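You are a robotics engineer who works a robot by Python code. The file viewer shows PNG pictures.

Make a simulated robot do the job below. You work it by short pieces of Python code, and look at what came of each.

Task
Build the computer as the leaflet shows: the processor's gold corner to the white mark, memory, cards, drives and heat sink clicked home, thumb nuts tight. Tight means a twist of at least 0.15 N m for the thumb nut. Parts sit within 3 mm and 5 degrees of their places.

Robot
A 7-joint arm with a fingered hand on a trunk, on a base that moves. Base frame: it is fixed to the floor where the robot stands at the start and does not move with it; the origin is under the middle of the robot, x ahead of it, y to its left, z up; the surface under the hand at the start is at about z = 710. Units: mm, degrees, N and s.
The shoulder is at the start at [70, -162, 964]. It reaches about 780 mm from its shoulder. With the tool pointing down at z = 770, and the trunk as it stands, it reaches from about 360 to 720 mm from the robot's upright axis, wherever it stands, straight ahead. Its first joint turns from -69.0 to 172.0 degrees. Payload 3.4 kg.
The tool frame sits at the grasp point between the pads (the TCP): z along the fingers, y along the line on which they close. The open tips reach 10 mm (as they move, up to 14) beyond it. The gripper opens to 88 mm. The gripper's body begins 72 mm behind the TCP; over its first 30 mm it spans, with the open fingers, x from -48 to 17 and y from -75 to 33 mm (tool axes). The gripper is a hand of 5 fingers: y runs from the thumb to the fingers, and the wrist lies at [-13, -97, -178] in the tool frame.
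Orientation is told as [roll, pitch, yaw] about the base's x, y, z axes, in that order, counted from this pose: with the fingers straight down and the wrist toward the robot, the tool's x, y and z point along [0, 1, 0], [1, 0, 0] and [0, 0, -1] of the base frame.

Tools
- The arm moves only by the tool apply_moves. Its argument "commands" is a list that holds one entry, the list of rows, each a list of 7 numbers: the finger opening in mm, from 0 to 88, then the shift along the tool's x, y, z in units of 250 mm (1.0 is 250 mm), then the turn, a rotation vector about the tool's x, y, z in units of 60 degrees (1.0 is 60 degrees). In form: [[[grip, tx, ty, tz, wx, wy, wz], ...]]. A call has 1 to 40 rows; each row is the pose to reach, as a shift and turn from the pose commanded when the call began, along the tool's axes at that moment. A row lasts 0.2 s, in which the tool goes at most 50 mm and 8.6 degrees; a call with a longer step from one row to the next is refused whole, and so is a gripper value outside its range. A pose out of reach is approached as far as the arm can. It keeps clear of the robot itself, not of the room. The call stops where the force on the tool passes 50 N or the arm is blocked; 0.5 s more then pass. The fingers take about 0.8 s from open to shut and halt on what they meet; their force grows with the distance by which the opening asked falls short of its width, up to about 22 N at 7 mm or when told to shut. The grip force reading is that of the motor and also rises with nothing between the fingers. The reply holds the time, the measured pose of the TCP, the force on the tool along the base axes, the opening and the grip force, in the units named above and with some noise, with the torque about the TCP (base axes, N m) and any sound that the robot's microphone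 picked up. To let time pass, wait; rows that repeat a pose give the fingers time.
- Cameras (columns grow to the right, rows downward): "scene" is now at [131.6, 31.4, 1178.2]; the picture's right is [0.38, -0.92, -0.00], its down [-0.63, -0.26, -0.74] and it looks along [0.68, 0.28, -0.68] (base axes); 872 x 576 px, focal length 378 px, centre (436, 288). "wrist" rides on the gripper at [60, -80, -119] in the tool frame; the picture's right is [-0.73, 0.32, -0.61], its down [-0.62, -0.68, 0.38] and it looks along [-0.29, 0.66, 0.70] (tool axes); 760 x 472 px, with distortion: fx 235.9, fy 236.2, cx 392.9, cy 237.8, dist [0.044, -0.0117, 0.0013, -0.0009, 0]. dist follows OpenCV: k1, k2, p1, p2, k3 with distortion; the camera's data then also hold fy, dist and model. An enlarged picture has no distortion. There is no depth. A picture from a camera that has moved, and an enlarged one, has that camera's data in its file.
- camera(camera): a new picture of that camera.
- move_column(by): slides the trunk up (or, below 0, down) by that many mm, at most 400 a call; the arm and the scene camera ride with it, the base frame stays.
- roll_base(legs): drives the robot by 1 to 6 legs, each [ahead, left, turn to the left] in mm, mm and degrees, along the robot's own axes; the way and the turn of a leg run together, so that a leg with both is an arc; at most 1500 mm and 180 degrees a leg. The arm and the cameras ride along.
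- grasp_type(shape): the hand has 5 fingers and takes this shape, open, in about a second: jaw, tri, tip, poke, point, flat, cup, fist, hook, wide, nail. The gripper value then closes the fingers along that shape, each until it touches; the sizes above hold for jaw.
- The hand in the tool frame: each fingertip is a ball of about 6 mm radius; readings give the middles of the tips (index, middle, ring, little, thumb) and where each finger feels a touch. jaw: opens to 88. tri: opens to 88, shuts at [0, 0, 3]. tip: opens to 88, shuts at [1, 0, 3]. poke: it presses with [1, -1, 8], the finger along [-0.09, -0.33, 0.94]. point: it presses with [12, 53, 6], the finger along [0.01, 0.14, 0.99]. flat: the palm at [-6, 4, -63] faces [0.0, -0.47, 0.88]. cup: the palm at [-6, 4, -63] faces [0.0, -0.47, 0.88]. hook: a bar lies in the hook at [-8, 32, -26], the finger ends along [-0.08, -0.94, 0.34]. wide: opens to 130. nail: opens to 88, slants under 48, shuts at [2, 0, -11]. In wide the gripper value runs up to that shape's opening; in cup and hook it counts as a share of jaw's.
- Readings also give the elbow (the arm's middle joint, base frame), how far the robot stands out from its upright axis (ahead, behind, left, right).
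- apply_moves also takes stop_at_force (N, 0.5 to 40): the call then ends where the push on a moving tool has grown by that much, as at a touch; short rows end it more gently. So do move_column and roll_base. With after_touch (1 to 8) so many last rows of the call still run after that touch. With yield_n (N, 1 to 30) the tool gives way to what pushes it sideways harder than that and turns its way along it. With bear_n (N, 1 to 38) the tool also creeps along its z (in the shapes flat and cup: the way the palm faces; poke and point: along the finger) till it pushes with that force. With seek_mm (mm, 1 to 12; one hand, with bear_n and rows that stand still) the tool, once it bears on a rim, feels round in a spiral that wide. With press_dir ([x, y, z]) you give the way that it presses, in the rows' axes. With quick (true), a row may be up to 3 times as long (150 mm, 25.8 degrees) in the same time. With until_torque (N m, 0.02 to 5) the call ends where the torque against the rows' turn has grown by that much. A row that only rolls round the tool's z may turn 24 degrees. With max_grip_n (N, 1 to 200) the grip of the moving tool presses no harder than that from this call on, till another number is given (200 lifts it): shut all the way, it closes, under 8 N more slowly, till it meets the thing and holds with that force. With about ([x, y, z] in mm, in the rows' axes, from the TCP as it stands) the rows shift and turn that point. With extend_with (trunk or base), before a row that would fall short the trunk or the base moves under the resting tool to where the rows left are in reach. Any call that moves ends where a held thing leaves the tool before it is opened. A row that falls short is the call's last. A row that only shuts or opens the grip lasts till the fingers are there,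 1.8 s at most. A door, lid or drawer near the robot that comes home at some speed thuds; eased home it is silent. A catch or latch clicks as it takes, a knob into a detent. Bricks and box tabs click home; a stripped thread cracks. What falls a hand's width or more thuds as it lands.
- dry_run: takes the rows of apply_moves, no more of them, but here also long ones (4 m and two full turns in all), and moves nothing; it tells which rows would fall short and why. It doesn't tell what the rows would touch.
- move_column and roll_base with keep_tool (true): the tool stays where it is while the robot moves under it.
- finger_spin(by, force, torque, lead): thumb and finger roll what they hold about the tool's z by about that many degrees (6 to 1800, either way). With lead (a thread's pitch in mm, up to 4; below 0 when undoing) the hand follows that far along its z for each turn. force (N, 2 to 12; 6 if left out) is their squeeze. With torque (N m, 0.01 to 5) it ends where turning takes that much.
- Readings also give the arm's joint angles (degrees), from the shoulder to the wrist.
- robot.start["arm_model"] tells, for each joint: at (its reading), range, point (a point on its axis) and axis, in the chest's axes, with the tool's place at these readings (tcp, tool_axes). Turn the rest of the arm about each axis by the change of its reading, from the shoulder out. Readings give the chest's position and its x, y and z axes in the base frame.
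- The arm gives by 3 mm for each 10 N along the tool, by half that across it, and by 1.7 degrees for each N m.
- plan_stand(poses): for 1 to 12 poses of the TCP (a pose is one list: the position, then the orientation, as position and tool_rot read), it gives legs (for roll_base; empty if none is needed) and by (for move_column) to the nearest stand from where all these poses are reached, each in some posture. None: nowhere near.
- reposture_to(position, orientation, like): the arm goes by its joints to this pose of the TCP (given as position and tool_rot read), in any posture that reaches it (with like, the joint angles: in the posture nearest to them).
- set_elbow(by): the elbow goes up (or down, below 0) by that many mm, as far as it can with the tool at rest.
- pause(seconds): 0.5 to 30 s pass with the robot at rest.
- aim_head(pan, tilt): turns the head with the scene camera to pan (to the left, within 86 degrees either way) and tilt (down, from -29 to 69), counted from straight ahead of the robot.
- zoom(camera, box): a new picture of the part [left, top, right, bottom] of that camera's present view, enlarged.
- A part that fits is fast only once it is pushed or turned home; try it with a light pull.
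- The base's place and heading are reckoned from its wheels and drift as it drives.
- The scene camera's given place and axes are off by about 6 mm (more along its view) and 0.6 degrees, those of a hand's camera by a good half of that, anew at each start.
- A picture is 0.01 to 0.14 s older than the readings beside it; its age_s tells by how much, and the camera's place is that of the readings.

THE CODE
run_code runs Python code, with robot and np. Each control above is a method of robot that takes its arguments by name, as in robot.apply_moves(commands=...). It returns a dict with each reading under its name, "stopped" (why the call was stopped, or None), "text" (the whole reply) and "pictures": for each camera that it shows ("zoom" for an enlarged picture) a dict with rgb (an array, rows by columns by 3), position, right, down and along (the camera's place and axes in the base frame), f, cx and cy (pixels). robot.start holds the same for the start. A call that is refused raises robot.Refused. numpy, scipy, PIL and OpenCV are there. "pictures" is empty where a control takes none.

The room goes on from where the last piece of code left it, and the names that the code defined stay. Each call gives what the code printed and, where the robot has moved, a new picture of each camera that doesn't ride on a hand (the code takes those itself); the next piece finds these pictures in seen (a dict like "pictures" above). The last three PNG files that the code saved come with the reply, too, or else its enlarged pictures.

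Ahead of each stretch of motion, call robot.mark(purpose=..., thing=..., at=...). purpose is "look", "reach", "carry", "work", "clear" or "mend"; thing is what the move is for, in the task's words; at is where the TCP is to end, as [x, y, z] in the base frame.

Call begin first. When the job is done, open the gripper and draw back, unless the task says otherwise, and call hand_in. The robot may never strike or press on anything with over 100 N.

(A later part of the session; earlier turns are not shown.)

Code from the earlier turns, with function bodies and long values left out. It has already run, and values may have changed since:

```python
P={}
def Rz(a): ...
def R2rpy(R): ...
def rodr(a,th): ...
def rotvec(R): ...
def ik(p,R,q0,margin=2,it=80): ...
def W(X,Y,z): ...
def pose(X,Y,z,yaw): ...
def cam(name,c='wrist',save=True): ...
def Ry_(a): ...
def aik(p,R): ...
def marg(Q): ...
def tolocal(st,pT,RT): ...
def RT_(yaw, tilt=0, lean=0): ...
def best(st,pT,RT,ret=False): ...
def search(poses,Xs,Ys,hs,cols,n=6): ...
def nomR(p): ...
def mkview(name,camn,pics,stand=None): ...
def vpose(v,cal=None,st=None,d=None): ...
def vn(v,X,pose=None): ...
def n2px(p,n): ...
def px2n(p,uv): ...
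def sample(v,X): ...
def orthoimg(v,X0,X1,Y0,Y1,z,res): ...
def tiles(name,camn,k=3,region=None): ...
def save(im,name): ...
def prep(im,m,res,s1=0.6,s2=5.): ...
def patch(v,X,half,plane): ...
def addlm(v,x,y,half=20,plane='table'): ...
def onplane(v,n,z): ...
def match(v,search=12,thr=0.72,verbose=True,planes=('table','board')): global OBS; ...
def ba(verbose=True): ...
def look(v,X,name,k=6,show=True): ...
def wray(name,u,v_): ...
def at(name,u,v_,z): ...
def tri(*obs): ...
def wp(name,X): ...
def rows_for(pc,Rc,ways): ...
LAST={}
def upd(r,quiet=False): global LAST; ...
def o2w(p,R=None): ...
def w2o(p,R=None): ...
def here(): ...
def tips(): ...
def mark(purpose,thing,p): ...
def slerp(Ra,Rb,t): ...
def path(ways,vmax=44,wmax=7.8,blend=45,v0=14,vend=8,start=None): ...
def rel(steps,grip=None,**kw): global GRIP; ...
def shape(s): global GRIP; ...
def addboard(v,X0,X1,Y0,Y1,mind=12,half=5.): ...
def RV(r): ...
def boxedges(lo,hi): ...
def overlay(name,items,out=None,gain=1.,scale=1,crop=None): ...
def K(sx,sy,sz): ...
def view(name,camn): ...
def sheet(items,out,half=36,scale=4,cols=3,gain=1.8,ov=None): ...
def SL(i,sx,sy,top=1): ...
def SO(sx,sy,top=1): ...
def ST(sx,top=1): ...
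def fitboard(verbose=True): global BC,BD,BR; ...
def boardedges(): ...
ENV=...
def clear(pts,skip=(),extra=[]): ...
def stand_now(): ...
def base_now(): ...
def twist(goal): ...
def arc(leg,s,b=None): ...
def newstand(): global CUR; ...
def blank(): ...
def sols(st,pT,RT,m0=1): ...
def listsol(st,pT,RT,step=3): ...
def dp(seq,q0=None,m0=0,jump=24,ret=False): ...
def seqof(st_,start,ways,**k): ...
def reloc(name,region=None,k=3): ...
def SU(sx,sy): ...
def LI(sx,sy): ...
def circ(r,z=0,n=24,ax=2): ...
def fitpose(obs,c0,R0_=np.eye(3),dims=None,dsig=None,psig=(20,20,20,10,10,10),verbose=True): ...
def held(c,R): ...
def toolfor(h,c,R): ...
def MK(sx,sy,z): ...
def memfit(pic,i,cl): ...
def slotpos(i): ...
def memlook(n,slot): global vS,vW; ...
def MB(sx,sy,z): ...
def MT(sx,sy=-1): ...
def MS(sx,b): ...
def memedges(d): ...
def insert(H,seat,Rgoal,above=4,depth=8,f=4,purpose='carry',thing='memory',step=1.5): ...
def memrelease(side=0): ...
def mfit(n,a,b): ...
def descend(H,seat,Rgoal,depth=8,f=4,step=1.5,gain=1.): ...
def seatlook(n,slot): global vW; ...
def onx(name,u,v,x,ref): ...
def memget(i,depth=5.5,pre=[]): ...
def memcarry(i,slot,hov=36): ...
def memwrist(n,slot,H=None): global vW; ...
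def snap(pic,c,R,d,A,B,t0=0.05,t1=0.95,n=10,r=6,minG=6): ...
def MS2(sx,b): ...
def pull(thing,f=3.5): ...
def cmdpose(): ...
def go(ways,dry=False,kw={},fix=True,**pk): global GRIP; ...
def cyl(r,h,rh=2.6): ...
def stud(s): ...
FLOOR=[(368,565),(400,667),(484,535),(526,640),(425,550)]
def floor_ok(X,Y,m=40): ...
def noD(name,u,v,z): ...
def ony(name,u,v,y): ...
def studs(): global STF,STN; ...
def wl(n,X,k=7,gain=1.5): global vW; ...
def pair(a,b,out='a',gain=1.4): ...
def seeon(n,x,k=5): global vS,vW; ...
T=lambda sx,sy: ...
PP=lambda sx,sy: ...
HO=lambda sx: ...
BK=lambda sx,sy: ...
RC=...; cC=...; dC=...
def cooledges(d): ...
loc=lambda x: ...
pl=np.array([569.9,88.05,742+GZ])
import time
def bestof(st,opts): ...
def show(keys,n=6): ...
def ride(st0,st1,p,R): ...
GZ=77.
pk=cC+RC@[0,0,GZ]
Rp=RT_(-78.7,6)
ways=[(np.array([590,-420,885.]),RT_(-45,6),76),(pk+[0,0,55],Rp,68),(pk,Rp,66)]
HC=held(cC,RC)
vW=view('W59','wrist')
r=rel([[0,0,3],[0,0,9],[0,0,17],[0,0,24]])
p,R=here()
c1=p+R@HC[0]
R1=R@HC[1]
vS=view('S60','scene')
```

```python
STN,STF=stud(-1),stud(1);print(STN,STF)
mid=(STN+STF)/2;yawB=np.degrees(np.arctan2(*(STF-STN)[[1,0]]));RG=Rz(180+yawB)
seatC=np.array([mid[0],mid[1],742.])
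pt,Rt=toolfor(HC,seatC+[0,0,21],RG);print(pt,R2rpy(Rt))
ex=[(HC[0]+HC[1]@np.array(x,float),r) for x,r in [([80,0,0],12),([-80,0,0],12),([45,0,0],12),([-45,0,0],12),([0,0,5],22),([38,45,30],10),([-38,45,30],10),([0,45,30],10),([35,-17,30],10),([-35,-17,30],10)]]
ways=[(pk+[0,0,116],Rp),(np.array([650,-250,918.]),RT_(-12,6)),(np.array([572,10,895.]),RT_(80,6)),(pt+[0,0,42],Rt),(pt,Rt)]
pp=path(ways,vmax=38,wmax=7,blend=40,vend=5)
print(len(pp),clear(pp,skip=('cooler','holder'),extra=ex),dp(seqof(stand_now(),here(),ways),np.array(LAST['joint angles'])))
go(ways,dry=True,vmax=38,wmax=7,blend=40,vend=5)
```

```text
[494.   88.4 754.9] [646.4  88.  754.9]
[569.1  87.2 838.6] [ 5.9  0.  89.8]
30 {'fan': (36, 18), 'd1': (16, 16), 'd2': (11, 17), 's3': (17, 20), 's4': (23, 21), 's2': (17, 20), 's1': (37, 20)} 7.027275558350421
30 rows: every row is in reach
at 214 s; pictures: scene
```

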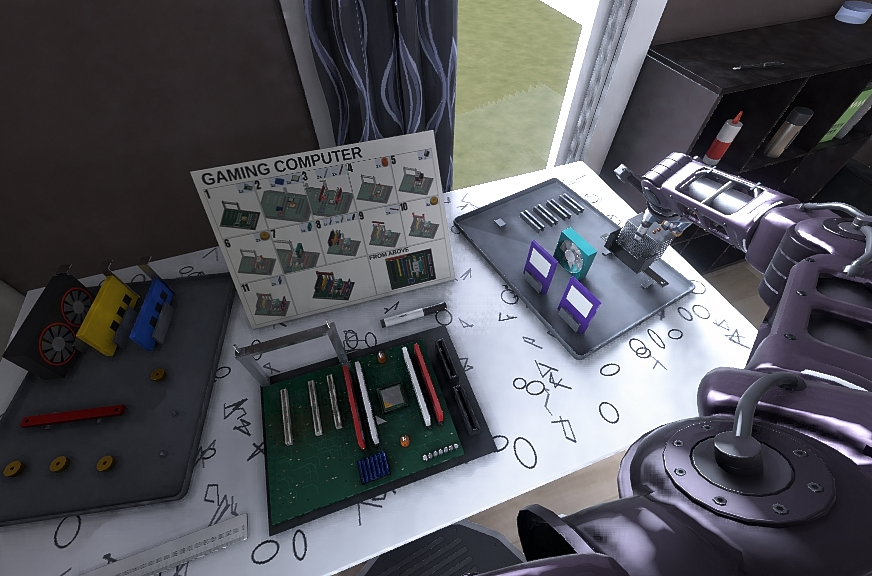

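```python
ways=[(pk+[0,0,118],Rp),(np.array([650,-245,922.]),RT_(-12,6)),(np.array([572,10,895.]),RT_(80,6)),(pt+[0,0,42],Rt),(pt,Rt)]
mark('carry','cooler',pt-[0,0,21])
r=go(ways,vmax=38,wmax=7,blend=40,vend=5);print(r['fingertips'])
p,R=here();c1=p+R@HC[0];R1=R@HC[1]
vS=tiles('S61','scene',3,(0,280,560,576));match(vS,search=4);_=ba(False);print(np.round(vS['d'],2))
look(vS,c1+[-20,0,25],'S61a',5,False);look(vS,STN,'S61b',9,False)
wl(61,STN,7);look(vW,c1+[-30,0,40],'W61b',3,False)
E=[(c1,R1,cooledges(dC)),(STN,np.eye(3),circ(1.5)),(STF,np.eye(3),circ(1.5))]
overlay('S61a',E,'a',1.4);overlay('W61a',E,'b',1.4);overlay('W61b',E,'c',1.4)
```

```text
t220.3 p [568.7  86.5 838.9] rpy [ 6.1  0.  89.7] F [-0.1 -0.1 -4.6] M [-0.01, 0.01, 0.01] w 34.7 gf 15.3 q [55, 54, -72, 117, 88, -57, -26] | touch: [[7.9, 22.2, 4.0], [-7.9, 22.1, 4.2], -, -, [-0.3, -22.1, 3.2]] ; joints allow a turn about the tool's z of: [70.0, -160.0]
[[8.4, 25.5, 3.9], [-7.9, 25.9, 3.9], [-20.6, -4.0, -55.0], [-31.3, -5.3, -58.9], [1.3, -24.9, 2.7]]
S61 matched 71 ('median', array([-0. ,  0.1]), 'sd', array([0.1, 0.1]))
[-0.   0.1  0.   0.   0.   0. ]
W61 matched 33 ('median', array([0.1, 0. ]), 'sd', array([0.4, 0.6]))
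d [ 0.2 -0.1  0.  -0.  -0.1 -0.1]
at 220 s; pictures: scene, a.png, b.png, c.png
```

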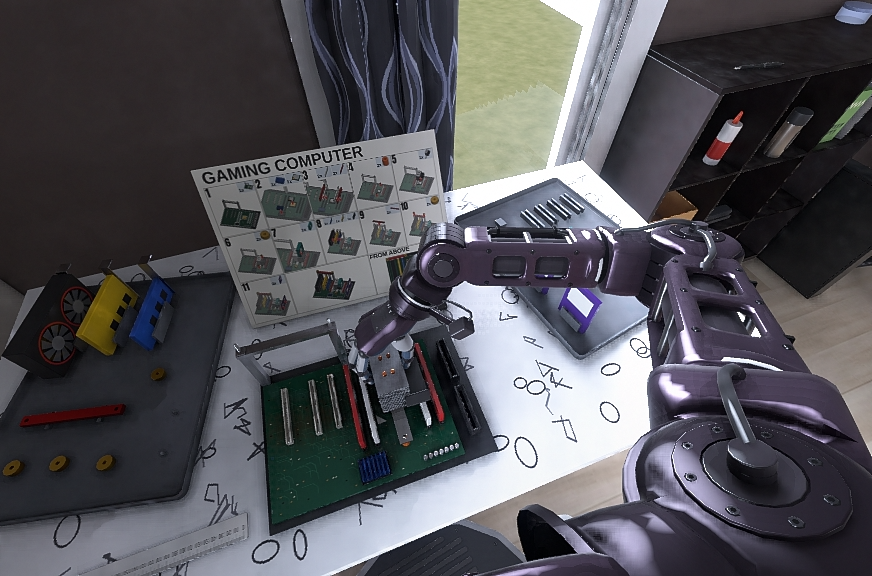

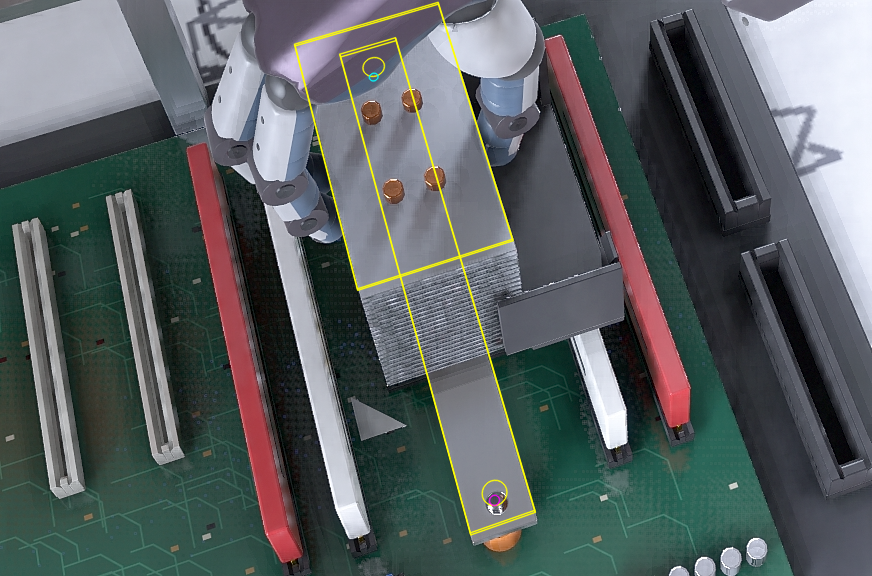

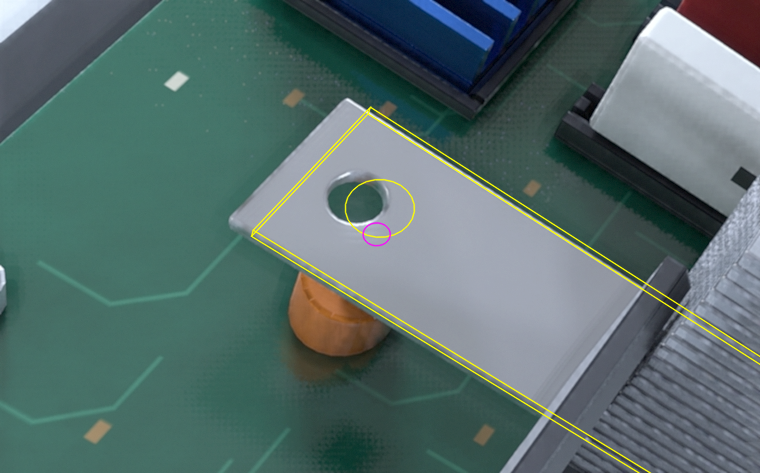

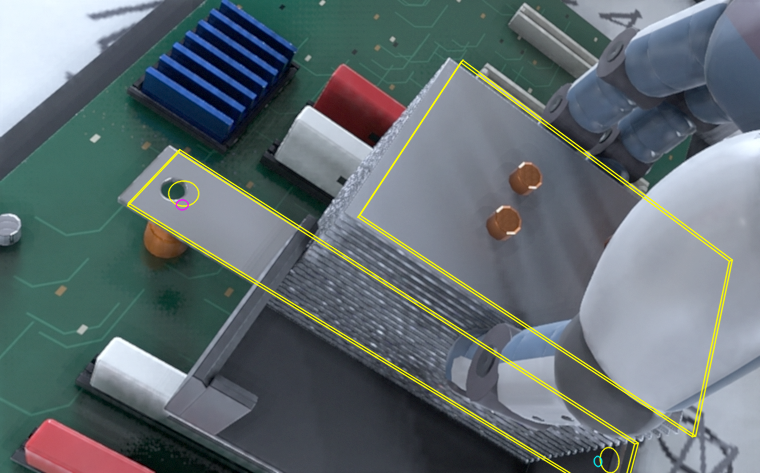

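```python
look(vS,c1+[-15,0,80],'S61c',8,False);look(vW,c1+[-25,0,88],'W61c',4,False)
sheet([('S61b',STN+[-2,0,8]),('S61c',c1+R1@[40,22,88]),('S61c',c1+R1@[40,-22,88]),('W61c',c1+R1@[41,22,88]),('W61c',c1+R1@[41,-22,88]),('W61a',(357,199))],'a',half=48,scale=3,gain=1.3)
overlay('S61c',[],'b',1.3);overlay('S61b',[],'c',1.3)
```

```text
at 220 s; pictures: a.png, b.png, c.png
```

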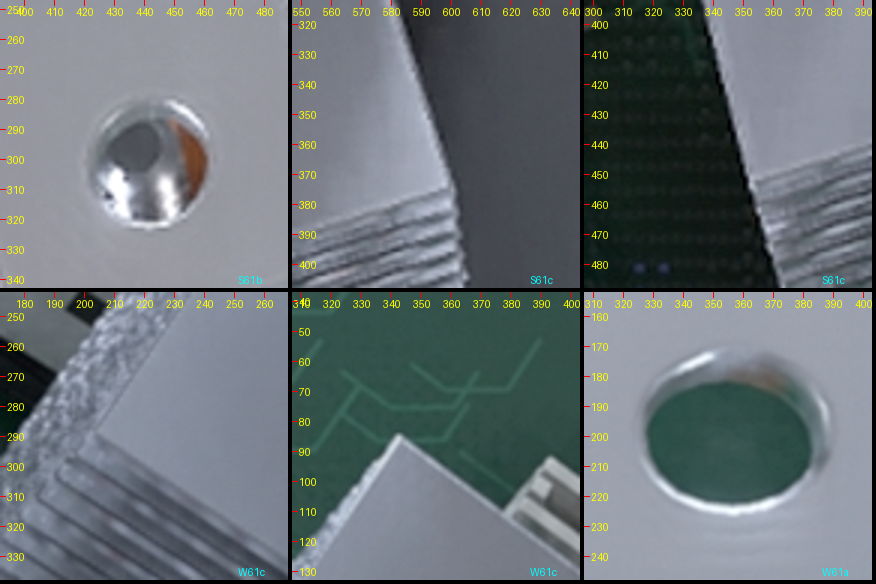

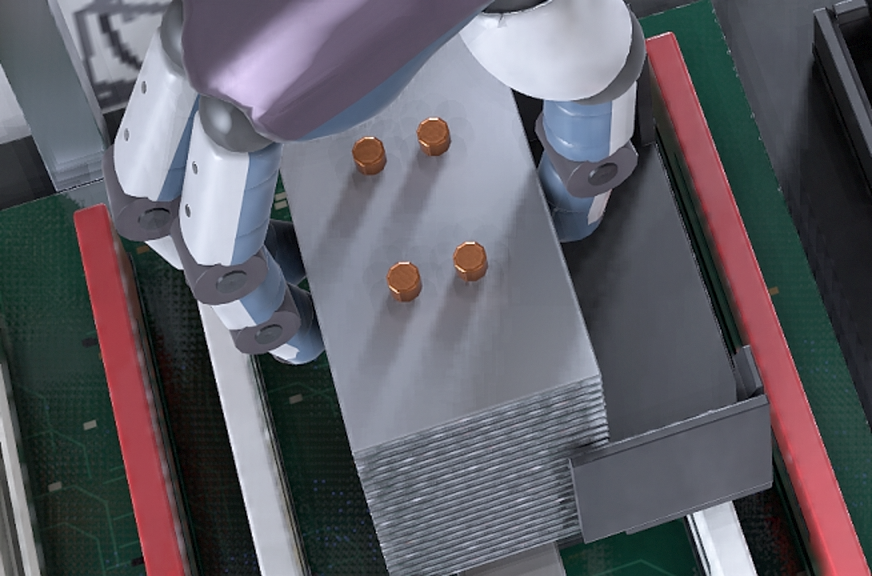

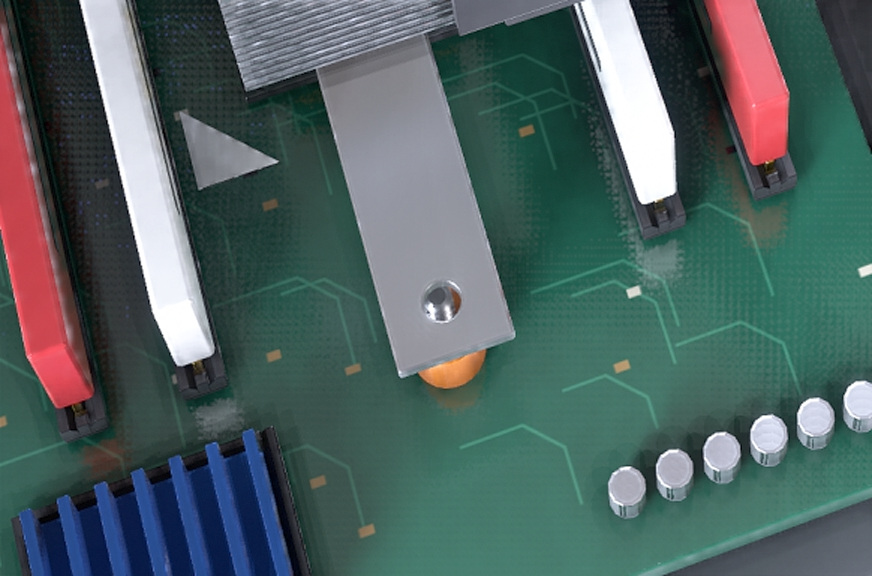

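```python
obs=[('S61b',441.5,300.5,HO(1)),('S61b',398,371,BK(1,-1)),('S61b',514,333,BK(1,1)),('S61c',600.5,374,T(1,1)),('S61c',353,452,T(1,-1)),
('S61c',470,257,PP(1,1)),('S61c',404,278,PP(1,-1)),('S61c',433,133,PP(-1,1)),('S61c',368,152,PP(-1,-1)),
('W61c',203,288.5,T(1,1)),('W61c',342.5,84,T(1,-1)),('W61a',357.5,198,HO(1)),('W61a',347,98,BK(1,-1)),('W61a',229,220,BK(1,1))]
c2,R2,d2=fitpose(obs,c1,R1,dims=dC,dsig=[.1,.1,.4,.1,.1,.4,.1,.2,.2])
for pic,A,B,kw in [('S61c',T(1,-1),T(-1,-1),dict(t0=.05,t1=.55)),('S61c',T(1,1),T(-1,1),dict(t0=.05,t1=.6)),('W61c',T(1,-1),T(-1,-1),dict(t0=.03,t1=.35)),('W61c',T(1,1),T(-1,1),dict(t0=.03,t1=.45)),('S61b',BK(1,-1),BK(-1,-1),dict(t0=.02,t1=.28)),('W61a',BK(1,-1),BK(-1,-1),dict(t0=.02,t1=.2))]:
    obs+=snap(pic,c2,R2,d2,A,B,n=5,r=4,**kw)
c2,R2,d2=fitpose(obs,c2,R2,dims=dC,dsig=[.1,.1,.4,.1,.1,.4,.1,.2,.2])
print('rot vs goal',np.round(np.degrees(rotvec(R2@RG.T)),2).tolist(),'near',c2+R2@[76,0,0]-STN,'far',c2+R2@[-76,0,0]-STF)
print('stud tip seen',at('S61b',436,296,754.9),STN)
print(here()[0],cmdpose())
```

```text
c [566.7  87.8 762. ] rot [0.34, 0.16, 0.12] dims [40.  22.  87.9 13.   6.  91.1 76.1 84.9  9.9] sd [0.15, 0.32, 0.36, 0.18, 0.14, 0.21, 0.1, 0.08, 0.32, 0.09, 0.09, 0.35, 0.09, 0.15, 0.12] res [0.7 1.3 0.6 0.6 0.8 0.4 0.1 0.  0.4 0.3 0.6 0.3 0.6 0.5]
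c [566.6  87.7 761.6] rot [-0.08, 0.07, -0.11] dims [40.1 22.  88.1 13.   6.  91.2 76.1 84.9  9.9] sd [0.15, 0.22, 0.3, 0.12, 0.14, 0.15, 0.1, 0.06, 0.26, 0.09, 0.09, 0.37, 0.09, 0.15, 0.09] res [0.9 1.4 0.5 0.5 0.9 0.5 0.3 0.1 0.4 0.3 1.  0.4 0.6 0.5 0.2 0.1 0.1 0.1 0.2 0.3 0.1 0.  0.3 0.2 0.3 3.6 0.2 0.3 1.7 0.5 0.3 0.4 0.2 0.3 0.1 0.2 0.2
 0.3 0.2]
rot vs goal [0.3, 0.44, -0.12] near [-3.3 -0.4  7.3] far [-3.8 -0.7  6.1]
stud tip seen [494.1  88.7 754.9] [494.   88.4 754.9]
[568.7  87.  838.9] [569.5  87.4 838.5]
at 220 s; pictures: scene
```

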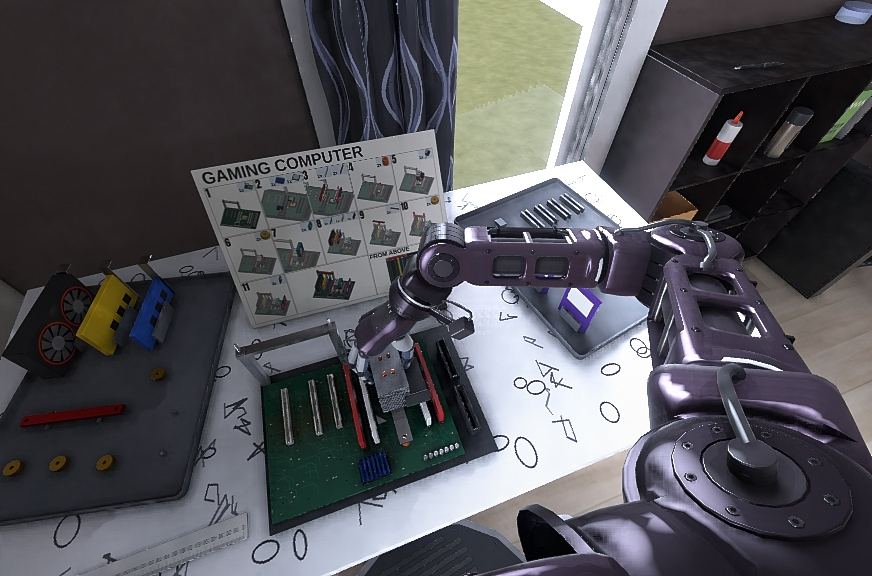

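```python
HC=held(c2,R2);mark('carry','cooler',here()[0]+[3,.4,-20])
r=rel([[2,.3,-.5],[3.1,.45,-1.5]]+[[3.1,.45,-z] for z in np.arange(3.5,25,2)],stop_at_force=4)
p,R=here();c1=p+R@HC[0];R1=R@HC[1];print(c1-seatC)
vS=view('S62','scene');look(vS,STN-[0,0,8],'S62b',9,False);vW=view('W62','wrist');look(vW,STN-[0,0,10],'W62a',7,False)
E=[(c1,R1,cooledges(dC)),(STN,np.eye(3),circ(1.5))]
overlay('S62b',[],'a',1.3);overlay('W62a',E,'b',1.3)
```

```text
t223.5 p [573.   88.8 820.5] rpy [ 6.   0.  89.8] F [ 0.4 -0.1 -2. ] M [0.0, 0.0, -0.03] w 34.9 gf 15.1 q [53, 53, -73, 114, 87, -56, -29] | touch: [[7.8, 21.8, 4.9], [-7.1, 21.8, 4.0], -, -, [-0.2, -21.4, 3.2]] ; joints allow a turn about the tool's z of: [70.0, -160.0] ; stopped in row 13: the force on the tool changed by as much as was asked; the commanded pose now lies on the row's line, as far along as the tool got
[0.8 1.2 1.2]
at 224 s; pictures: scene, a.png, b.png
```

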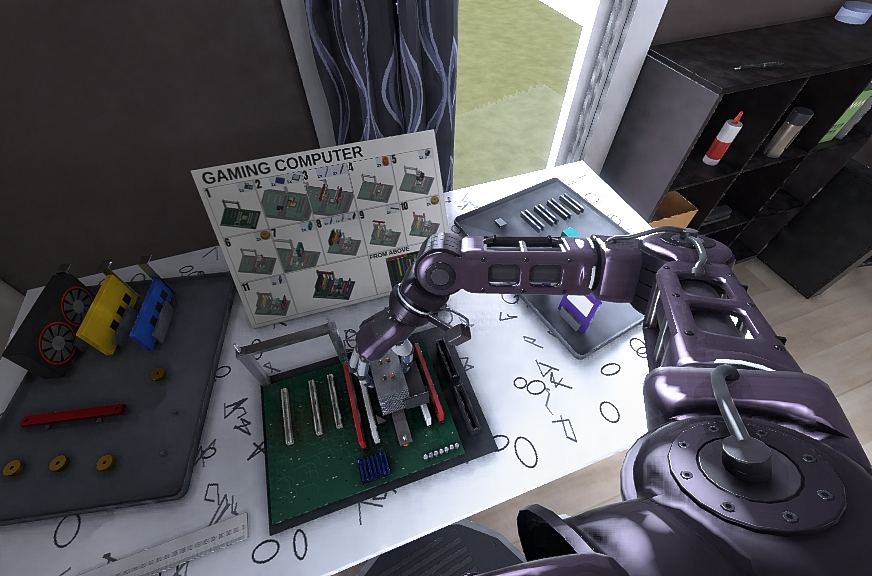

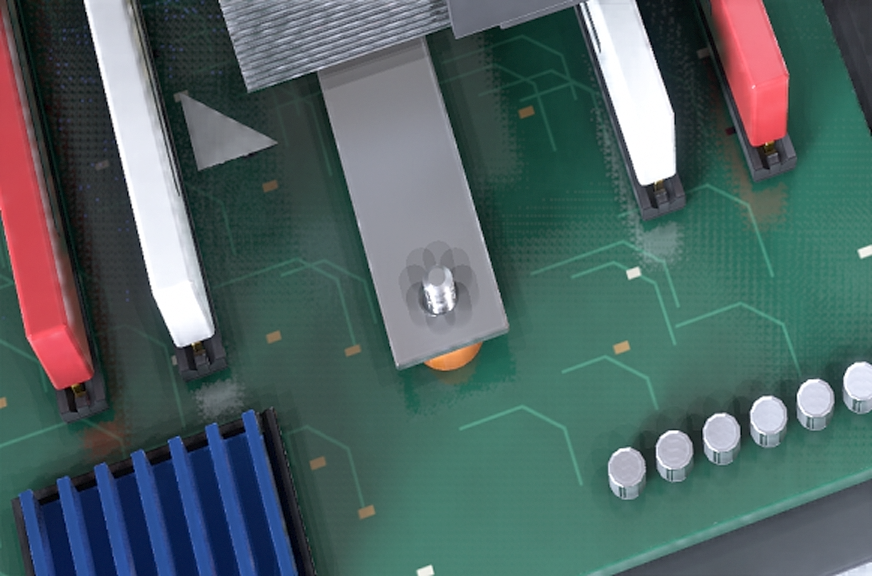

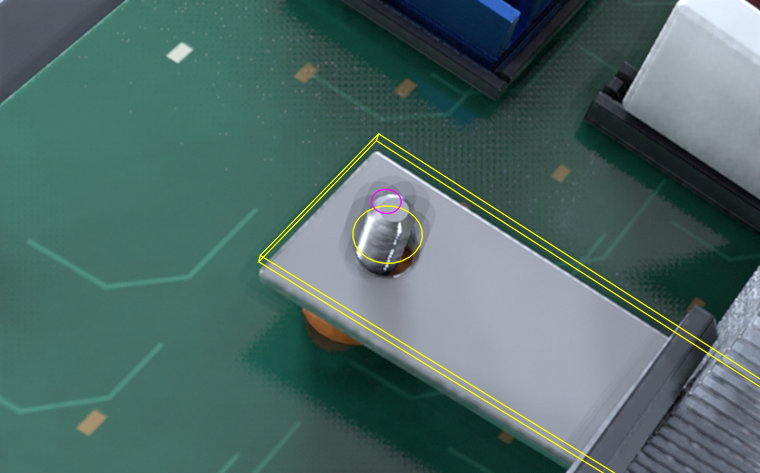

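```python
ENV['cooler']=([mid[0],mid[1],735],0,[80,44,95]);ENV['holder']=([mid[0],mid[1]-33,765],0,[87,37,41])
NU=[np.array(x) for x in ([654.2,665.7,726.5],[638.9,601.5,726.5],[616,533.4,726.5],[745,455,726.5])]
t0=time.time();out=[]
for X in (60,100,140,180,220):
  for Y in (240,300,360,420):
    if not floor_ok(X,Y): continue
    for h in (-10,5,20,35,50,65):
      for col in (100,177,250):
        st=(X,Y,h,col)
        m=dict(n60=best(st,[494,88,750.],RT_(-60)),n60u=best(st,[494,88,790.],RT_(-60)),n80=best(st,[494,88,750.],RT_(-78)),far=best(st,[646,88,750.],RT_(95)),faru=best(st,[646,88,860.],RT_(95)))
        if min(m.values())>-5:
            m['nu3']=max(best(st,NU[2],RT_(y)) for y in (0,40,80));m['nu2']=max(best(st,NU[1],RT_(y)) for y in (0,40,80));out.append((st,{k:round(v) for k,v in m.items()}))
print(time.time()-t0)
for r in sorted(out,key=lambda r:-min(r[1].values()))[:12]: print(r)
print(robot.start['arm_model'])
```

```text
3.0755624771118164
((100, 240, 65, 250), {'n60': 15, 'n60u': 16, 'n80': 19, 'far': 19, 'faru': 19, 'nu3': 55, 'nu2': 46})
((100, 300, 50, 250), {'n60': 17, 'n60u': 17, 'n80': 17, 'far': 15, 'faru': 18, 'nu3': 56, 'nu2': 46})
((140, 300, 65, 250), {'n60': 14, 'n60u': 13, 'n80': 21, 'far': 13, 'faru': 15, 'nu3': 56, 'nu2': 58})
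((140, 300, 50, 250), {'n60': 12, 'n60u': 13, 'n80': 13, 'far': 20, 'faru': 17, 'nu3': 60, 'nu2': 48})
((60, 300, 35, 177), {'n60': 14, 'n60u': 12, 'n80': 14, 'far': 14, 'faru': 11, 'nu3': 46, 'nu2': 36})
((100, 240, 50, 250), {'n60': 11, 'n60u': 12, 'n80': 12, 'far': 24, 'faru': 20, 'nu3': 44, 'nu2': 28})
((140, 360, 35, 250), {'n60': 13, 'n60u': 15, 'n80': 14, 'far': 16, 'faru': 11, 'nu3': 56, 'nu2': 46})
((140, 360, 50, 250), {'n60': 18, 'n60u': 14, 'n80': 19, 'far': 11, 'faru': 14, 'nu3': 56, 'nu2': 59})
((60, 300, 50, 177), {'n60': 17, 'n60u': 11, 'n80': 21, 'far': 10, 'faru': 10, 'nu3': 56, 'nu2': 43})
((100, 300, 35, 250), {'n60': 10, 'n60u': 10, 'n80': 10, 'far': 18, 'faru': 21, 'nu3': 43, 'nu2': 28})
((140, 240, 65, 250), {'n60': 10, 'n60u': 11, 'n80': 14, 'far': 13, 'faru': 17, 'nu3': 64, 'nu2': 46})
((100, 360, 20, 177), {'n60': 11, 'n60u': 11, 'n80': 9, 'far': 12, 'faru': 10, 'nu3': 48, 'nu2': 34})
{'at': [114.31, 55.51, -93.89, 118.04, 76.76, -80.85, 63.78], 'range': [[-66.0, 170.0], [-23.0, 147.0], [-147.0, 147.0], [2.0, 144.0], [-164.0, 164.0], [-81.0, 81.0], [-172.0, 172.0]], 'point': [[69.4, -93.4, 0.2], [69.4, -159.9, 0.3], [117.2, -236.3, 22.1], [250.9, -398.3, 80.8], [311.4, -337.4, 101.5], [390.1, -180.1, 125.2], [423.2, -180.2, 81.3]], 'axis': [[0.0, -1.0, 0.0018], [0.4122, -0.0016, -0.9111], [0.5159, -0.8238, 0.2349], [-0.3604, 0.0401, 0.932], [0.4435, 0.8863, 0.1334], [0.7163, -0.4399, 0.5416], [0.6024, -0.0019, -0.7982]], 'slides': [False, False, False, False, False, False, False], 'tcp': [487.1, -168.0, -52.6], 'tool_axes': [[-0.0005, 1.0, -0.0028], [1.0, 0.0005, 0.0007], [0.0007, -0.0028, -1.0]]}
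at 224 s; pictures: none, as the robot has not moved
```

```python
p0,R_=here();q0=np.array(LAST['joint angles']);st0=stand_now()
up=[(p0+[0,0,40],R_),(np.array([555,90,885.]),RT_(70,0))]
s0=seqof(st0,(p0,R_),up);print(dp(s0,q0))
A=np.array;t0=time.time()
for st in [(100,300,50,250),(100,260,58,250),(80,300,42,177),(60,300,42,177),(100,330,40,177),(120,300,50,250),(100,300,50,215),(120,340,42,215)]:
  a=ride(st0,st,*up[-1]);o=[]
  for yp in (0,30):
    s1=seqof(st,a,[(NU[2]+[0,0,60],RT_(yp)),(NU[2],RT_(yp))])
    s2=seqof(st,(NU[2],RT_(yp)),[(NU[2]+[0,0,60],RT_(yp)),(A([500,250,830.]),RT_(-45)),(A([490,95,810.]),RT_(-62)),(A([494,88,770.]),RT_(-62)),(A([494,88,750.]),RT_(-62))])
    s3=seqof(st,(A([494,88,750.]),RT_(-62)),[(A([490,90,805.]),RT_(-62)),(A([510,280,830.]),RT_(-20)),(NU[1]+[0,0,60],RT_(60)),(NU[1],RT_(60))])
    s4=seqof(st,(NU[1],RT_(60)),[(NU[1]+[0,0,80],RT_(60)),(A([560,250,880.]),RT_(80)),(A([610,70,880.]),RT_(95)),(A([646,88,840.]),RT_(95)),(A([646,88,750.]),RT_(95))])
    o.append([round(dp(x)) for x in (s1,s2,s3,s4,s1+s2+s3+s4)])
  print(st,np.round(a[0]),o)
print(time.time()-t0)
```

```text
8.228302852166507
(100, 300, 50, 250) [395. 527. 958.] [[8, -50, 0, 18, -50], [8, -50, 0, 18, -50]]
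(100, 260, 58, 250) [361. 526. 958.] [[8, -50, 3, 3, -50], [8, 1, 3, 3, -40]]
(80, 300, 42, 177) [404. 484. 885.] [[8, -50, -50, 1, -50], [8, -50, -50, 1, -50]]
(60, 300, 42, 177) [384. 484. 885.] [[8, -50, -40, 7, -50], [8, -40, -40, 7, -40]]
(100, 330, 40, 177) [430. 502. 885.] [[8, -50, -50, -40, -50], [8, -50, -50, -40, -50]]
(120, 300, 50, 250) [415. 527. 958.] [[8, -50, -50, 2, -50], [8, -50, -50, 2, -50]]
(100, 300, 50, 215) [395. 527. 923.] [[8, -50, -50, 0, -50], [8, -50, -50, 0, -50]]
(120, 340, 42, 215) [444. 524. 923.] [[8, -50, -50, 19, -50], [8, -50, -50, 19, -50]]
8.903909921646118
at 224 s; pictures: none, as the robot has not moved
```

```python
for st in [(100,300,50,250),(60,300,42,177),(60,280,50,215)]:
    print(st)
    for p in ([494,88,760],[494,88,810],[494,88,850],[530,130,850],[560,200,850],[580,300,830],[600,400,800]):
        print(p,[round(best(st,A(p,float),RT_(y))) for y in (-75,-60,-45,-30,-15,0,20,40,60)])
    listsol(st,A([494,88,750.]),RT_(-62),step=2)
```

```text
(100, 300, 50, 250)
[494, 88, 760] [17, 17, 16, 20, 20, 19, 22, 20, 16]
[494, 88, 810] [16, 14, 12, 13, 15, 18, 19, 15, 13]
[494, 88, 850] [9, 7, 6, 6, 8, 12, 15, 12, 12]
[530, 130, 850] [14, 10, 8, 7, 8, 11, 16, 21, 15]
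[560, 200, 850] [15, 15, 12, 9, 9, 10, 14, 19, 26]
[580, 300, 830] [7, 6, 5, 7, 9, 12, 17, 20, 26]
[600, 400, 800] [5, 2, 3, 4, 6, 10, 21, 31, 36]
   [-27  -7  51 118 -17 -79  65] [175 168 930] 2
   [-19 -13  60 118 -20 -75  55] [179 214 919] 5
   [-10 -17  70 118 -21 -72  44] [192 260 914] 6
   [  0 -19  80 118 -23 -68  33] [212 303 914] 3
   [ 10 -20  91 118 -23 -63  22] [240 341 919] 2
   [ 20 -19 102 118 -22 -59  10] [273 373 930] 4
   [ 30 -16 112 118 -20 -55  -2] [311 397 945] 6
   [ 38 -12 121 118 -17 -52 -15] [351 413 964] 11
   [ 46  -6 130 118 -13 -49 -29] [393 420 987] 16
   [ 53   0 138 118  -8 -46 -43] [ 433  417 1012] 9
   [ 59   8 145 118  -3 -45 -58] [ 471  404 1038] 2
   [-57  74 -13 118  18 -78 168] [ 452   13 1140] 3
   [ -27   -7   51  118  163   79 -115] [175 168 930] 1
   [ -19  -13   60  118  160   75 -125] [179 214 919] 3
   [ -10  -17   70  118  159   72 -136] [192 260 914] 5
   [   0  -19   80  118  157   68 -147] [212 303 914] 3
   [  10  -20   91  118  157   63 -158] [240 341 919] 2
   [  20  -19  102  118  158   59 -170] [273 373 930] 2
   [  45   83 -128  118 -158   70   10] [ 518   77 1160] 6
   [ -36   82  -41  118 -160   74   -1] [ 488   41 1152] 4
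   [ -57   74  -13  118 -162   78  -12] [ 452   13 1140] 2
(60, 300, 42, 177)
[494, 88, 760] [19, 16, 14, 13, 15, 18, 23, 19, 15]
[494, 88, 810] [12, 8, 6, 6, 7, 10, 16, 23, 22]
[494, 88, 850] [8, 4, 2, 1, 3, 6, 12, 19, 20]
[530, 130, 850] [14, 10, 6, 5, 5, 7, 12, 20, 27]
[560, 200, 850] [13, 13, 12, 9, 8, 9, 12, 18, 26]
[580, 300, 830] [4, 4, 6, 8, 10, 14, 17, 21, 27]
[600, 400, 800] [2, 4, 3, 5, 8, 12, 23, 32, 38]
   [ 17 -16  78 126 -33 -77  17] [249 335 852] 3
   [ 27 -17  87 126 -34 -71   7] [278 369 872] 5
   [ 37 -17  97 126 -34 -65  -3] [311 396 898] 5
   [ 47 -15 107 126 -33 -58 -14] [346 414 929] 8
   [ 57 -11 116 126 -30 -53 -26] [381 422 963] 11
   [ 65  -6 124 126 -25 -47 -39] [416 420 998] 16
   [ 73   0 131 126 -19 -43 -54] [ 448  407 1034] 15
   [ 80   7 138 126 -10 -40 -70] [ 476  386 1069] 9
   [ 87  14 144 126   0 -39 -88] [ 499  355 1101] 3
   [  17  -16   78  126  147   77 -163] [249 335 852] 3
   [ 47 -15 107 126 147  58 166] [346 414 929] 5
   [ 57 -11 116 126 150  53 154] [381 422 963] 11
   [ 65  -6 124 126 155  47 141] [416 420 998] 9
   [ 73   0 131 126 161  43 126] [ 448  407 1034] 2
   [ -64  117  -16  126   33  -61 -168] [ 503  107 1175] 2
   [  68   94 -126  126   32  -80  162] [ 423   -5 1125] 1
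   [ -61  112  -16  126 -146   64    7] [ 493   85 1171] 5
   [ -51  103  -18  126 -146   71   -4] [ 468   44 1157] 10
   [ -11   94  -51  126 -147   77  -13] [ 439    9 1137] 4
(60, 280, 50, 215)
[494, 88, 760] [20, 20, 19, 11, 19, 23, 22, 18, 16]
[494, 88, 810] [16, 13, 11, 11, 12, 15, 21, 15, 14]
[494, 88, 850] [10, 7, 5, 5, 6, 9, 15, 18, 18]
[530, 130, 850] [16, 12, 9, 8, 8, 10, 15, 22, 23]
[560, 200, 850] [16, 16, 15, 12, 11, 11, 15, 21, 28]
[580, 300, 830] [9, 8, 8, 8, 10, 13, 19, 23, 30]
[600, 400, 800] [8, 5, 4, 7, 8, 13, 23, 35, 40]
   [ -1 -13  70 121 -27 -79  38] [199 262 872] 1
   [  9 -15  80 121 -29 -74  28] [219 305 879] 6
   [ 19 -16  90 121 -31 -68  18] [246 344 891] 6
   [ 29 -15 100 121 -31 -63   8] [277 375 910] 7
   [ 38 -13 109 121 -30 -57  -3] [312 399 933] 10
   [ 47  -9 118 121 -27 -52 -15] [349 413 960] 13
   [ 56  -4 126 121 -24 -47 -29] [387 418 990] 19
   [ 63   2 134 121 -18 -43 -43] [ 423  412 1022] 13
   [ 70   9 140 121 -10 -40 -59] [ 456  398 1053] 6
   [  -1  -13   70  121  153   79 -142] [199 262 872] 1
   [   9  -15   80  121  151   74 -152] [219 305 879] 6
   [  19  -16   90  121  149   68 -162] [246 344 891] 6
   [ 43 -11 114 121 151  54 171] [331 407 946] 1
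   [ 52  -7 122 121 154  49 158] [368 416 975] 9
   [ 59  -1 130 121 159  45 144] [ 405  416 1006] 4
   [ -10   90  -61  121 -150   72   -4] [ 470   39 1155] 8
at 224 s; pictures: none, as the robot has not moved
```

```python
t0=time.time();res=[]
for st in [(X,Y,h,c) for X in (60,100,140) for Y in (260,300,340) for h in (40,52,64) for c in (230,290)]:
    if not floor_ok(*st[:2]): continue
    if min(best(st,[494,88,750.],RT_(-62)),best(st,[646,88,750.],RT_(95)),best(st,NU[1],RT_(50)))<12: continue
    s2=seqof(st,(NU[2],RT_(40)),[(NU[2]+[0,0,55],RT_(40)),(A([570,300,790.]),RT_(20)),(A([505,150,790.]),RT_(-35)),(A([494,88,785.]),RT_(-62)),(A([494,88,750.]),RT_(-62))])
    s4=seqof(st,(NU[1],RT_(60)),[(NU[1]+[0,0,80],RT_(60)),(A([580,250,860.]),RT_(80)),(A([620,80,865.]),RT_(95)),(A([646,88,840.]),RT_(95)),(A([646,88,750.]),RT_(95))])
    res.append((st,round(dp(s2)),round(dp(s4)),round(dp(s2+s2[::-1][:-3]+s4[2:]))))
for r in sorted(res,key=lambda r:-min(r[1:3])): print(r)
print(time.time()-t0)
```

```text
((60, 260, 52, 230), 9, 5, -40)
((140, 260, 64, 290), 6, 5, -40)
((100, 260, 52, 230), 4, 5, -40)
((140, 340, 40, 290), 4, 12, -40)
((100, 260, 64, 230), 2, 7, -40)
((100, 300, 52, 230), 2, 19, -40)
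((100, 300, 40, 230), -40, 10, -40)
((140, 300, 52, 230), -40, 1, -40)
((140, 340, 40, 230), -40, 4, -40)
((140, 340, 52, 230), -40, -40, -40)
3.5498151779174805
at 224 s; pictures: none, as the robot has not moved
```

```python
t0=time.time();out=[]
for X in (60,100,140,180,220):
  for Y in (180,240,300,360,420):
    if not floor_ok(X,Y): continue
    for h in (-50,-35,-20,-5,10):
      for col in (100,177):
        st=(X,Y,h,col)
        m=dict(n60=best(st,[494,88,750.],RT_(-62)),n60u=best(st,[494,88,800.],RT_(-62)),n80=best(st,[494,88,750.],RT_(-82)))
        if min(m.values())>5:
            out.append((st,{k:round(v) for k,v in m.items()},round(best(st,[646,88,750.],RT_(95))),round(max(best(st,NU[2],RT_(y)) for y in (0,40,80)))))
for r in sorted(out,key=lambda r:-min(r[1].values()))[:14]: print(r)
listsol(out[0][0],A([494,88,750.]),RT_(-62),step=3)
```

```text
((60, 420, -35, 100), {'n60': 13, 'n60u': 15, 'n80': 11}, -50, -50)
((60, 420, 10, 100), {'n60': 14, 'n60u': 18, 'n80': 11}, -50, 42)
((60, 420, -35, 177), {'n60': 16, 'n60u': 14, 'n80': 10}, -50, -50)
((60, 420, 10, 177), {'n60': 12, 'n60u': 11, 'n80': 10}, -50, 42)
((100, 420, -50, 100), {'n60': 17, 'n60u': 16, 'n80': 10}, -50, -50)
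((100, 420, 10, 100), {'n60': 14, 'n60u': 10, 'n80': 10}, -2, 44)
((100, 420, 10, 177), {'n60': 11, 'n60u': 11, 'n80': 10}, -50, 44)
((60, 360, -35, 100), {'n60': 14, 'n60u': 13, 'n80': 9}, -50, -50)
((60, 420, -20, 177), {'n60': 11, 'n60u': 11, 'n80': 9}, -50, -50)
((100, 360, -35, 100), {'n60': 12, 'n60u': 12, 'n80': 9}, -50, -50)
((100, 420, -50, 177), {'n60': 16, 'n60u': 16, 'n80': 9}, -50, -50)
((100, 420, -35, 100), {'n60': 11, 'n60u': 12, 'n80': 9}, -50, -13)
((100, 420, -35, 177), {'n60': 14, 'n60u': 12, 'n80': 9}, -50, -50)
((60, 240, -20, 100), {'n60': 9, 'n60u': 9, 'n80': 8}, -50, -50)
   [ 110  -11 -144  102   79  -62  155] [ 369   39 1146] 2
   [ 102   -2 -133  102   71  -77  151] [ 368  -11 1107] 4
   [ 105   -5 -137  102 -106   72  -27] [ 369    4 1122] 8
at 224 s; pictures: none, as the robot has not moved
```

```python
t0=time.time();out=[]
for X in (-80,-40,0,40,80):
  for Y in (280,330,380,420):
    if not floor_ok(X,Y): continue
    for h in (25,40,55,70):
      for col in (100,177):
        st=(X,Y,h,col)
        m=dict(n60=best(st,[494,88,750.],RT_(-62)),n60u=best(st,[494,88,800.],RT_(-62)),n80=best(st,[494,88,750.],RT_(-82)))
        if min(m.values())>10:
            m['nu3']=max(best(st,NU[2],RT_(y)) for y in (0,20,50));m['nu2']=max(best(st,NU[1],RT_(y)) for y in (0,20,50))
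            out.append((st,{k:round(v) for k,v in m.items()}))
out.sort(key=lambda r:-min(r[1].values()))
for r in out[:14]:
    st=r[0]
    s2=seqof(st,(NU[2],RT_(20)),[(NU[2]+[0,0,55],RT_(20)),(A([560,300,790.]),RT_(0)),(A([505,150,790.]),RT_(-40)),(A([494,88,785.]),RT_(-62)),(A([494,88,750.]),RT_(-62))])
    print(r,round(dp(s2)))
print(time.time()-t0,FLOOR)
```

```text
((-40, 420, 70, 100), {'n60': 47, 'n60u': 44, 'n80': 47, 'nu3': 49, 'nu2': 59}) 26
((-80, 420, 70, 100), {'n60': 46, 'n60u': 49, 'n80': 42, 'nu3': 53, 'nu2': 47}) 27
((-80, 380, 70, 100), {'n60': 44, 'n60u': 46, 'n80': 37, 'nu3': 55, 'nu2': 44}) 30
((-40, 380, 70, 100), {'n60': 41, 'n60u': 37, 'n80': 42, 'nu3': 53, 'nu2': 54}) 27
((0, 420, 70, 100), {'n60': 40, 'n60u': 36, 'n80': 43, 'nu3': 45, 'nu2': 55}) 23
((0, 420, 70, 177), {'n60': 44, 'n60u': 43, 'n80': 36, 'nu3': 37, 'nu2': 62}) 17
((40, 420, 70, 177), {'n60': 40, 'n60u': 36, 'n80': 40, 'nu3': 47, 'nu2': 56}) 14
((-80, 420, 70, 177), {'n60': 35, 'n60u': 39, 'n80': 37, 'nu3': 56, 'nu2': 41}) 21
((-80, 330, 70, 100), {'n60': 40, 'n60u': 39, 'n80': 34, 'nu3': 52, 'nu2': 41}) 30
((-80, 420, 55, 100), {'n60': 34, 'n60u': 41, 'n80': 36, 'nu3': 53, 'nu2': 42}) 28
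((-40, 420, 40, 100), {'n60': 35, 'n60u': 34, 'n80': 37, 'nu3': 49, 'nu2': 43}) 17
((-40, 420, 55, 100), {'n60': 36, 'n60u': 37, 'n80': 34, 'nu3': 54, 'nu2': 51}) 25
((-80, 380, 55, 100), {'n60': 33, 'n60u': 39, 'n80': 36, 'nu3': 51, 'nu2': 40}) 27
((-40, 420, 40, 177), {'n60': 33, 'n60u': 33, 'n80': 36, 'nu3': 47, 'nu2': 35}) 28
5.469286680221558 [(368, 565), (400, 667), (484, 535), (526, 640), (425, 550)]
at 224 s; pictures: none, as the robot has not moved
```

```python
p0,R_=here();st0=stand_now();up=[(p0+[0,0,40],R_),(np.array([560,60,880.]),RT_(60,0))]
for st in [(X,Y,h,177) for X in (-40,0,30) for Y in (340,380) for h in (45,58,70)]:
    a=ride(st0,st,*up[-1])
    s1=seqof(st,a,[(NU[2]+[0,0,60],RT_(30)),(NU[2],RT_(30))])
    s2=seqof(st,(NU[2],RT_(30)),[(NU[2]+[0,0,55],RT_(30)),(A([560,300,790.]),RT_(5)),(A([505,150,790.]),RT_(-40)),(A([494,88,785.]),RT_(-62)),(A([494,88,750.]),RT_(-62))])
    print(st,np.round(a[0]),round(dp(s1)),round(dp(s2)),round(dp(s1+s2)),round(best(st,NU[1],RT_(40))),round(best(st,[494,88,750.],RT_(-82))))
ring=lambda c,r:[(np.array([c[0]+r*np.cos(t),c[1]+r*np.sin(t),0]),np.array([c[0]+r*np.cos(t+.1),c[1]+r*np.sin(t+.1),0])) for t in np.arange(0,6.3,.1)]
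overlay('S47a',[(np.zeros(3),np.eye(3),ring((0,370),261))],'a',1.5);overlay('S47',[(np.zeros(3),np.eye(3),ring((0,370),261))],'b',1.5)
```

```text
(-40, 340, 45, 177) [296. 519. 880.] 6 21 6 10 32
(-40, 340, 58, 177) [247. 590. 880.] 6 21 6 33 30
(-40, 340, 70, 177) [188. 644. 880.] 6 19 6 41 22
(-40, 380, 45, 177) [296. 559. 880.] 6 26 6 28 35
(-40, 380, 58, 177) [247. 630. 880.] 6 19 6 41 29
(-40, 380, 70, 177) [188. 684. 880.] 6 19 5 47 21
(0, 340, 45, 177) [336. 519. 880.] 6 11 4 37 30
(0, 340, 58, 177) [287. 590. 880.] 6 17 6 50 28
(0, 340, 70, 177) [228. 644. 880.] 6 16 6 54 29
(0, 380, 45, 177) [336. 559. 880.] 6 21 6 46 33
(0, 380, 58, 177) [287. 630. 880.] 6 16 5 52 27
(0, 380, 70, 177) [228. 684. 880.] 5 17 5 58 32
(30, 340, 45, 177) [366. 519. 880.] 6 11 6 46 28
(30, 340, 58, 177) [317. 590. 880.] 6 13 6 48 25
(30, 340, 70, 177) [258. 644. 880.] 5 14 5 51 30
(30, 380, 45, 177) [366. 559. 880.] 6 17 6 46 31
(30, 380, 58, 177) [317. 630. 880.] 6 13 6 47 24
(30, 380, 70, 177) [258. 684. 880.] 5 14 4 53 33
at 224 s; pictures: a.png, b.png
```

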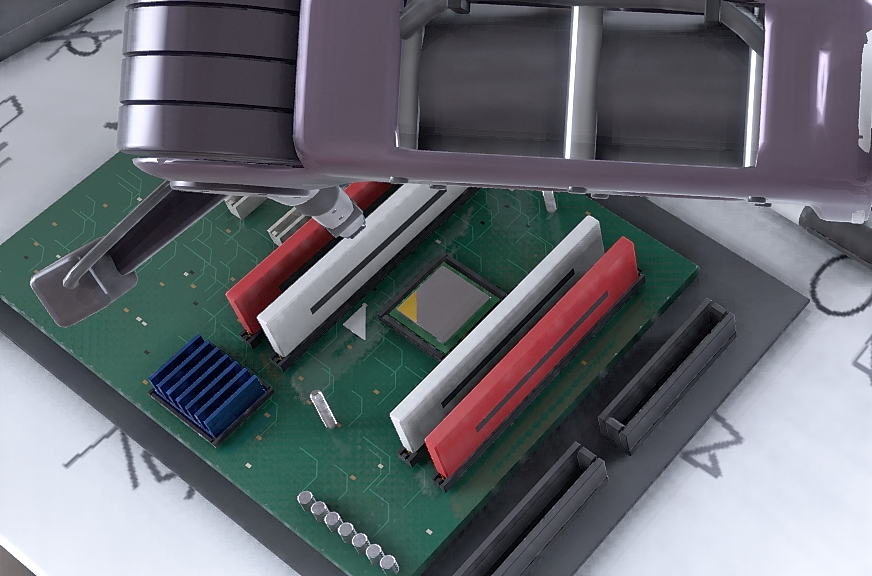

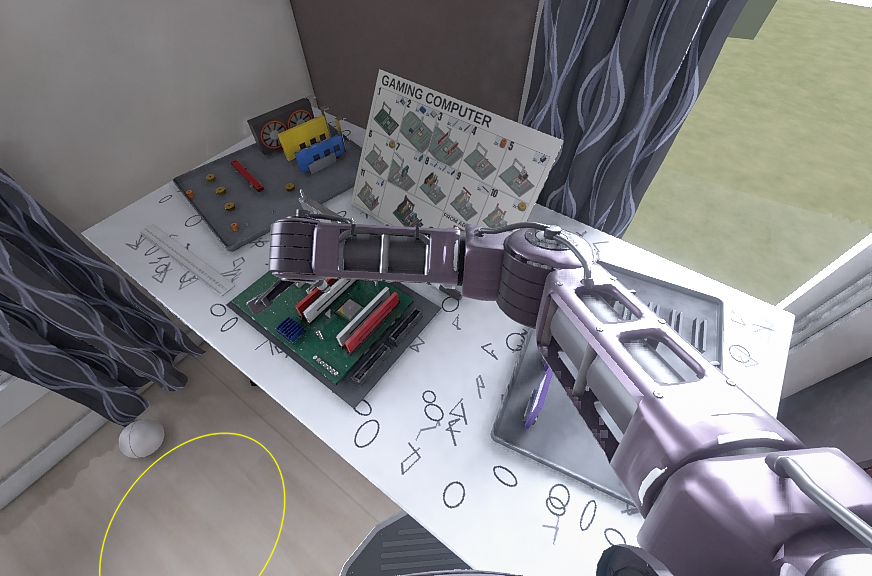

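```python
p0,R_=here()
mark('clear','cooler',[560,75,880])
rel([[0,0,0]]*2,grip=[52,62])
go([(p0+[0,0,35],R_),(np.array([560,75,880.]),RT_(65,0))],v0=10,blend=15)
vS=view('S63','scene');look(vS,seatC+[0,0,30],'S63a',4,False);overlay('S63a',[(seatC,RG,cooledges(dC))],'a',1.3)
leg=twist([-20,335,52]);print(leg,[np.round(arc(leg,s)) for s in (.25,.5,.75,1)])
```

```text
t225.9 p [572.2  87.4 818.7] rpy [ 6.   0.  89.8] F [ 0.1  0.6 -0.3] M [0.02, -0.01, -0.04] w 63.2 gf 0.1 q [53, 53, -73, 114, 87, -56, -29] | mean force: [0.12, 0.15, -0.19] ; joints allow a turn about the tool's z of: [70.0, -160.0]
t227.5 p [560.1  75.4 880.4] rpy [ 0.   0.  65.2] F [ 0.1 -0.1  0.2] M [-0.01, 0.01, 0.03] w 63.2 gf 0.1 q [54, 61, -68, 136, 61, -59, 16] | joints allow a turn about the tool's z of: [20.0, -210.0]
[-67.4962951834988, 296.0722487211951, 43.82455123637734] [array([148., 186.,  19.]), array([102., 246.,  30.]), array([ 45., 296.,  41.]), array([-20., 335.,  52.])]
at 228 s; pictures: scene, a.png
```

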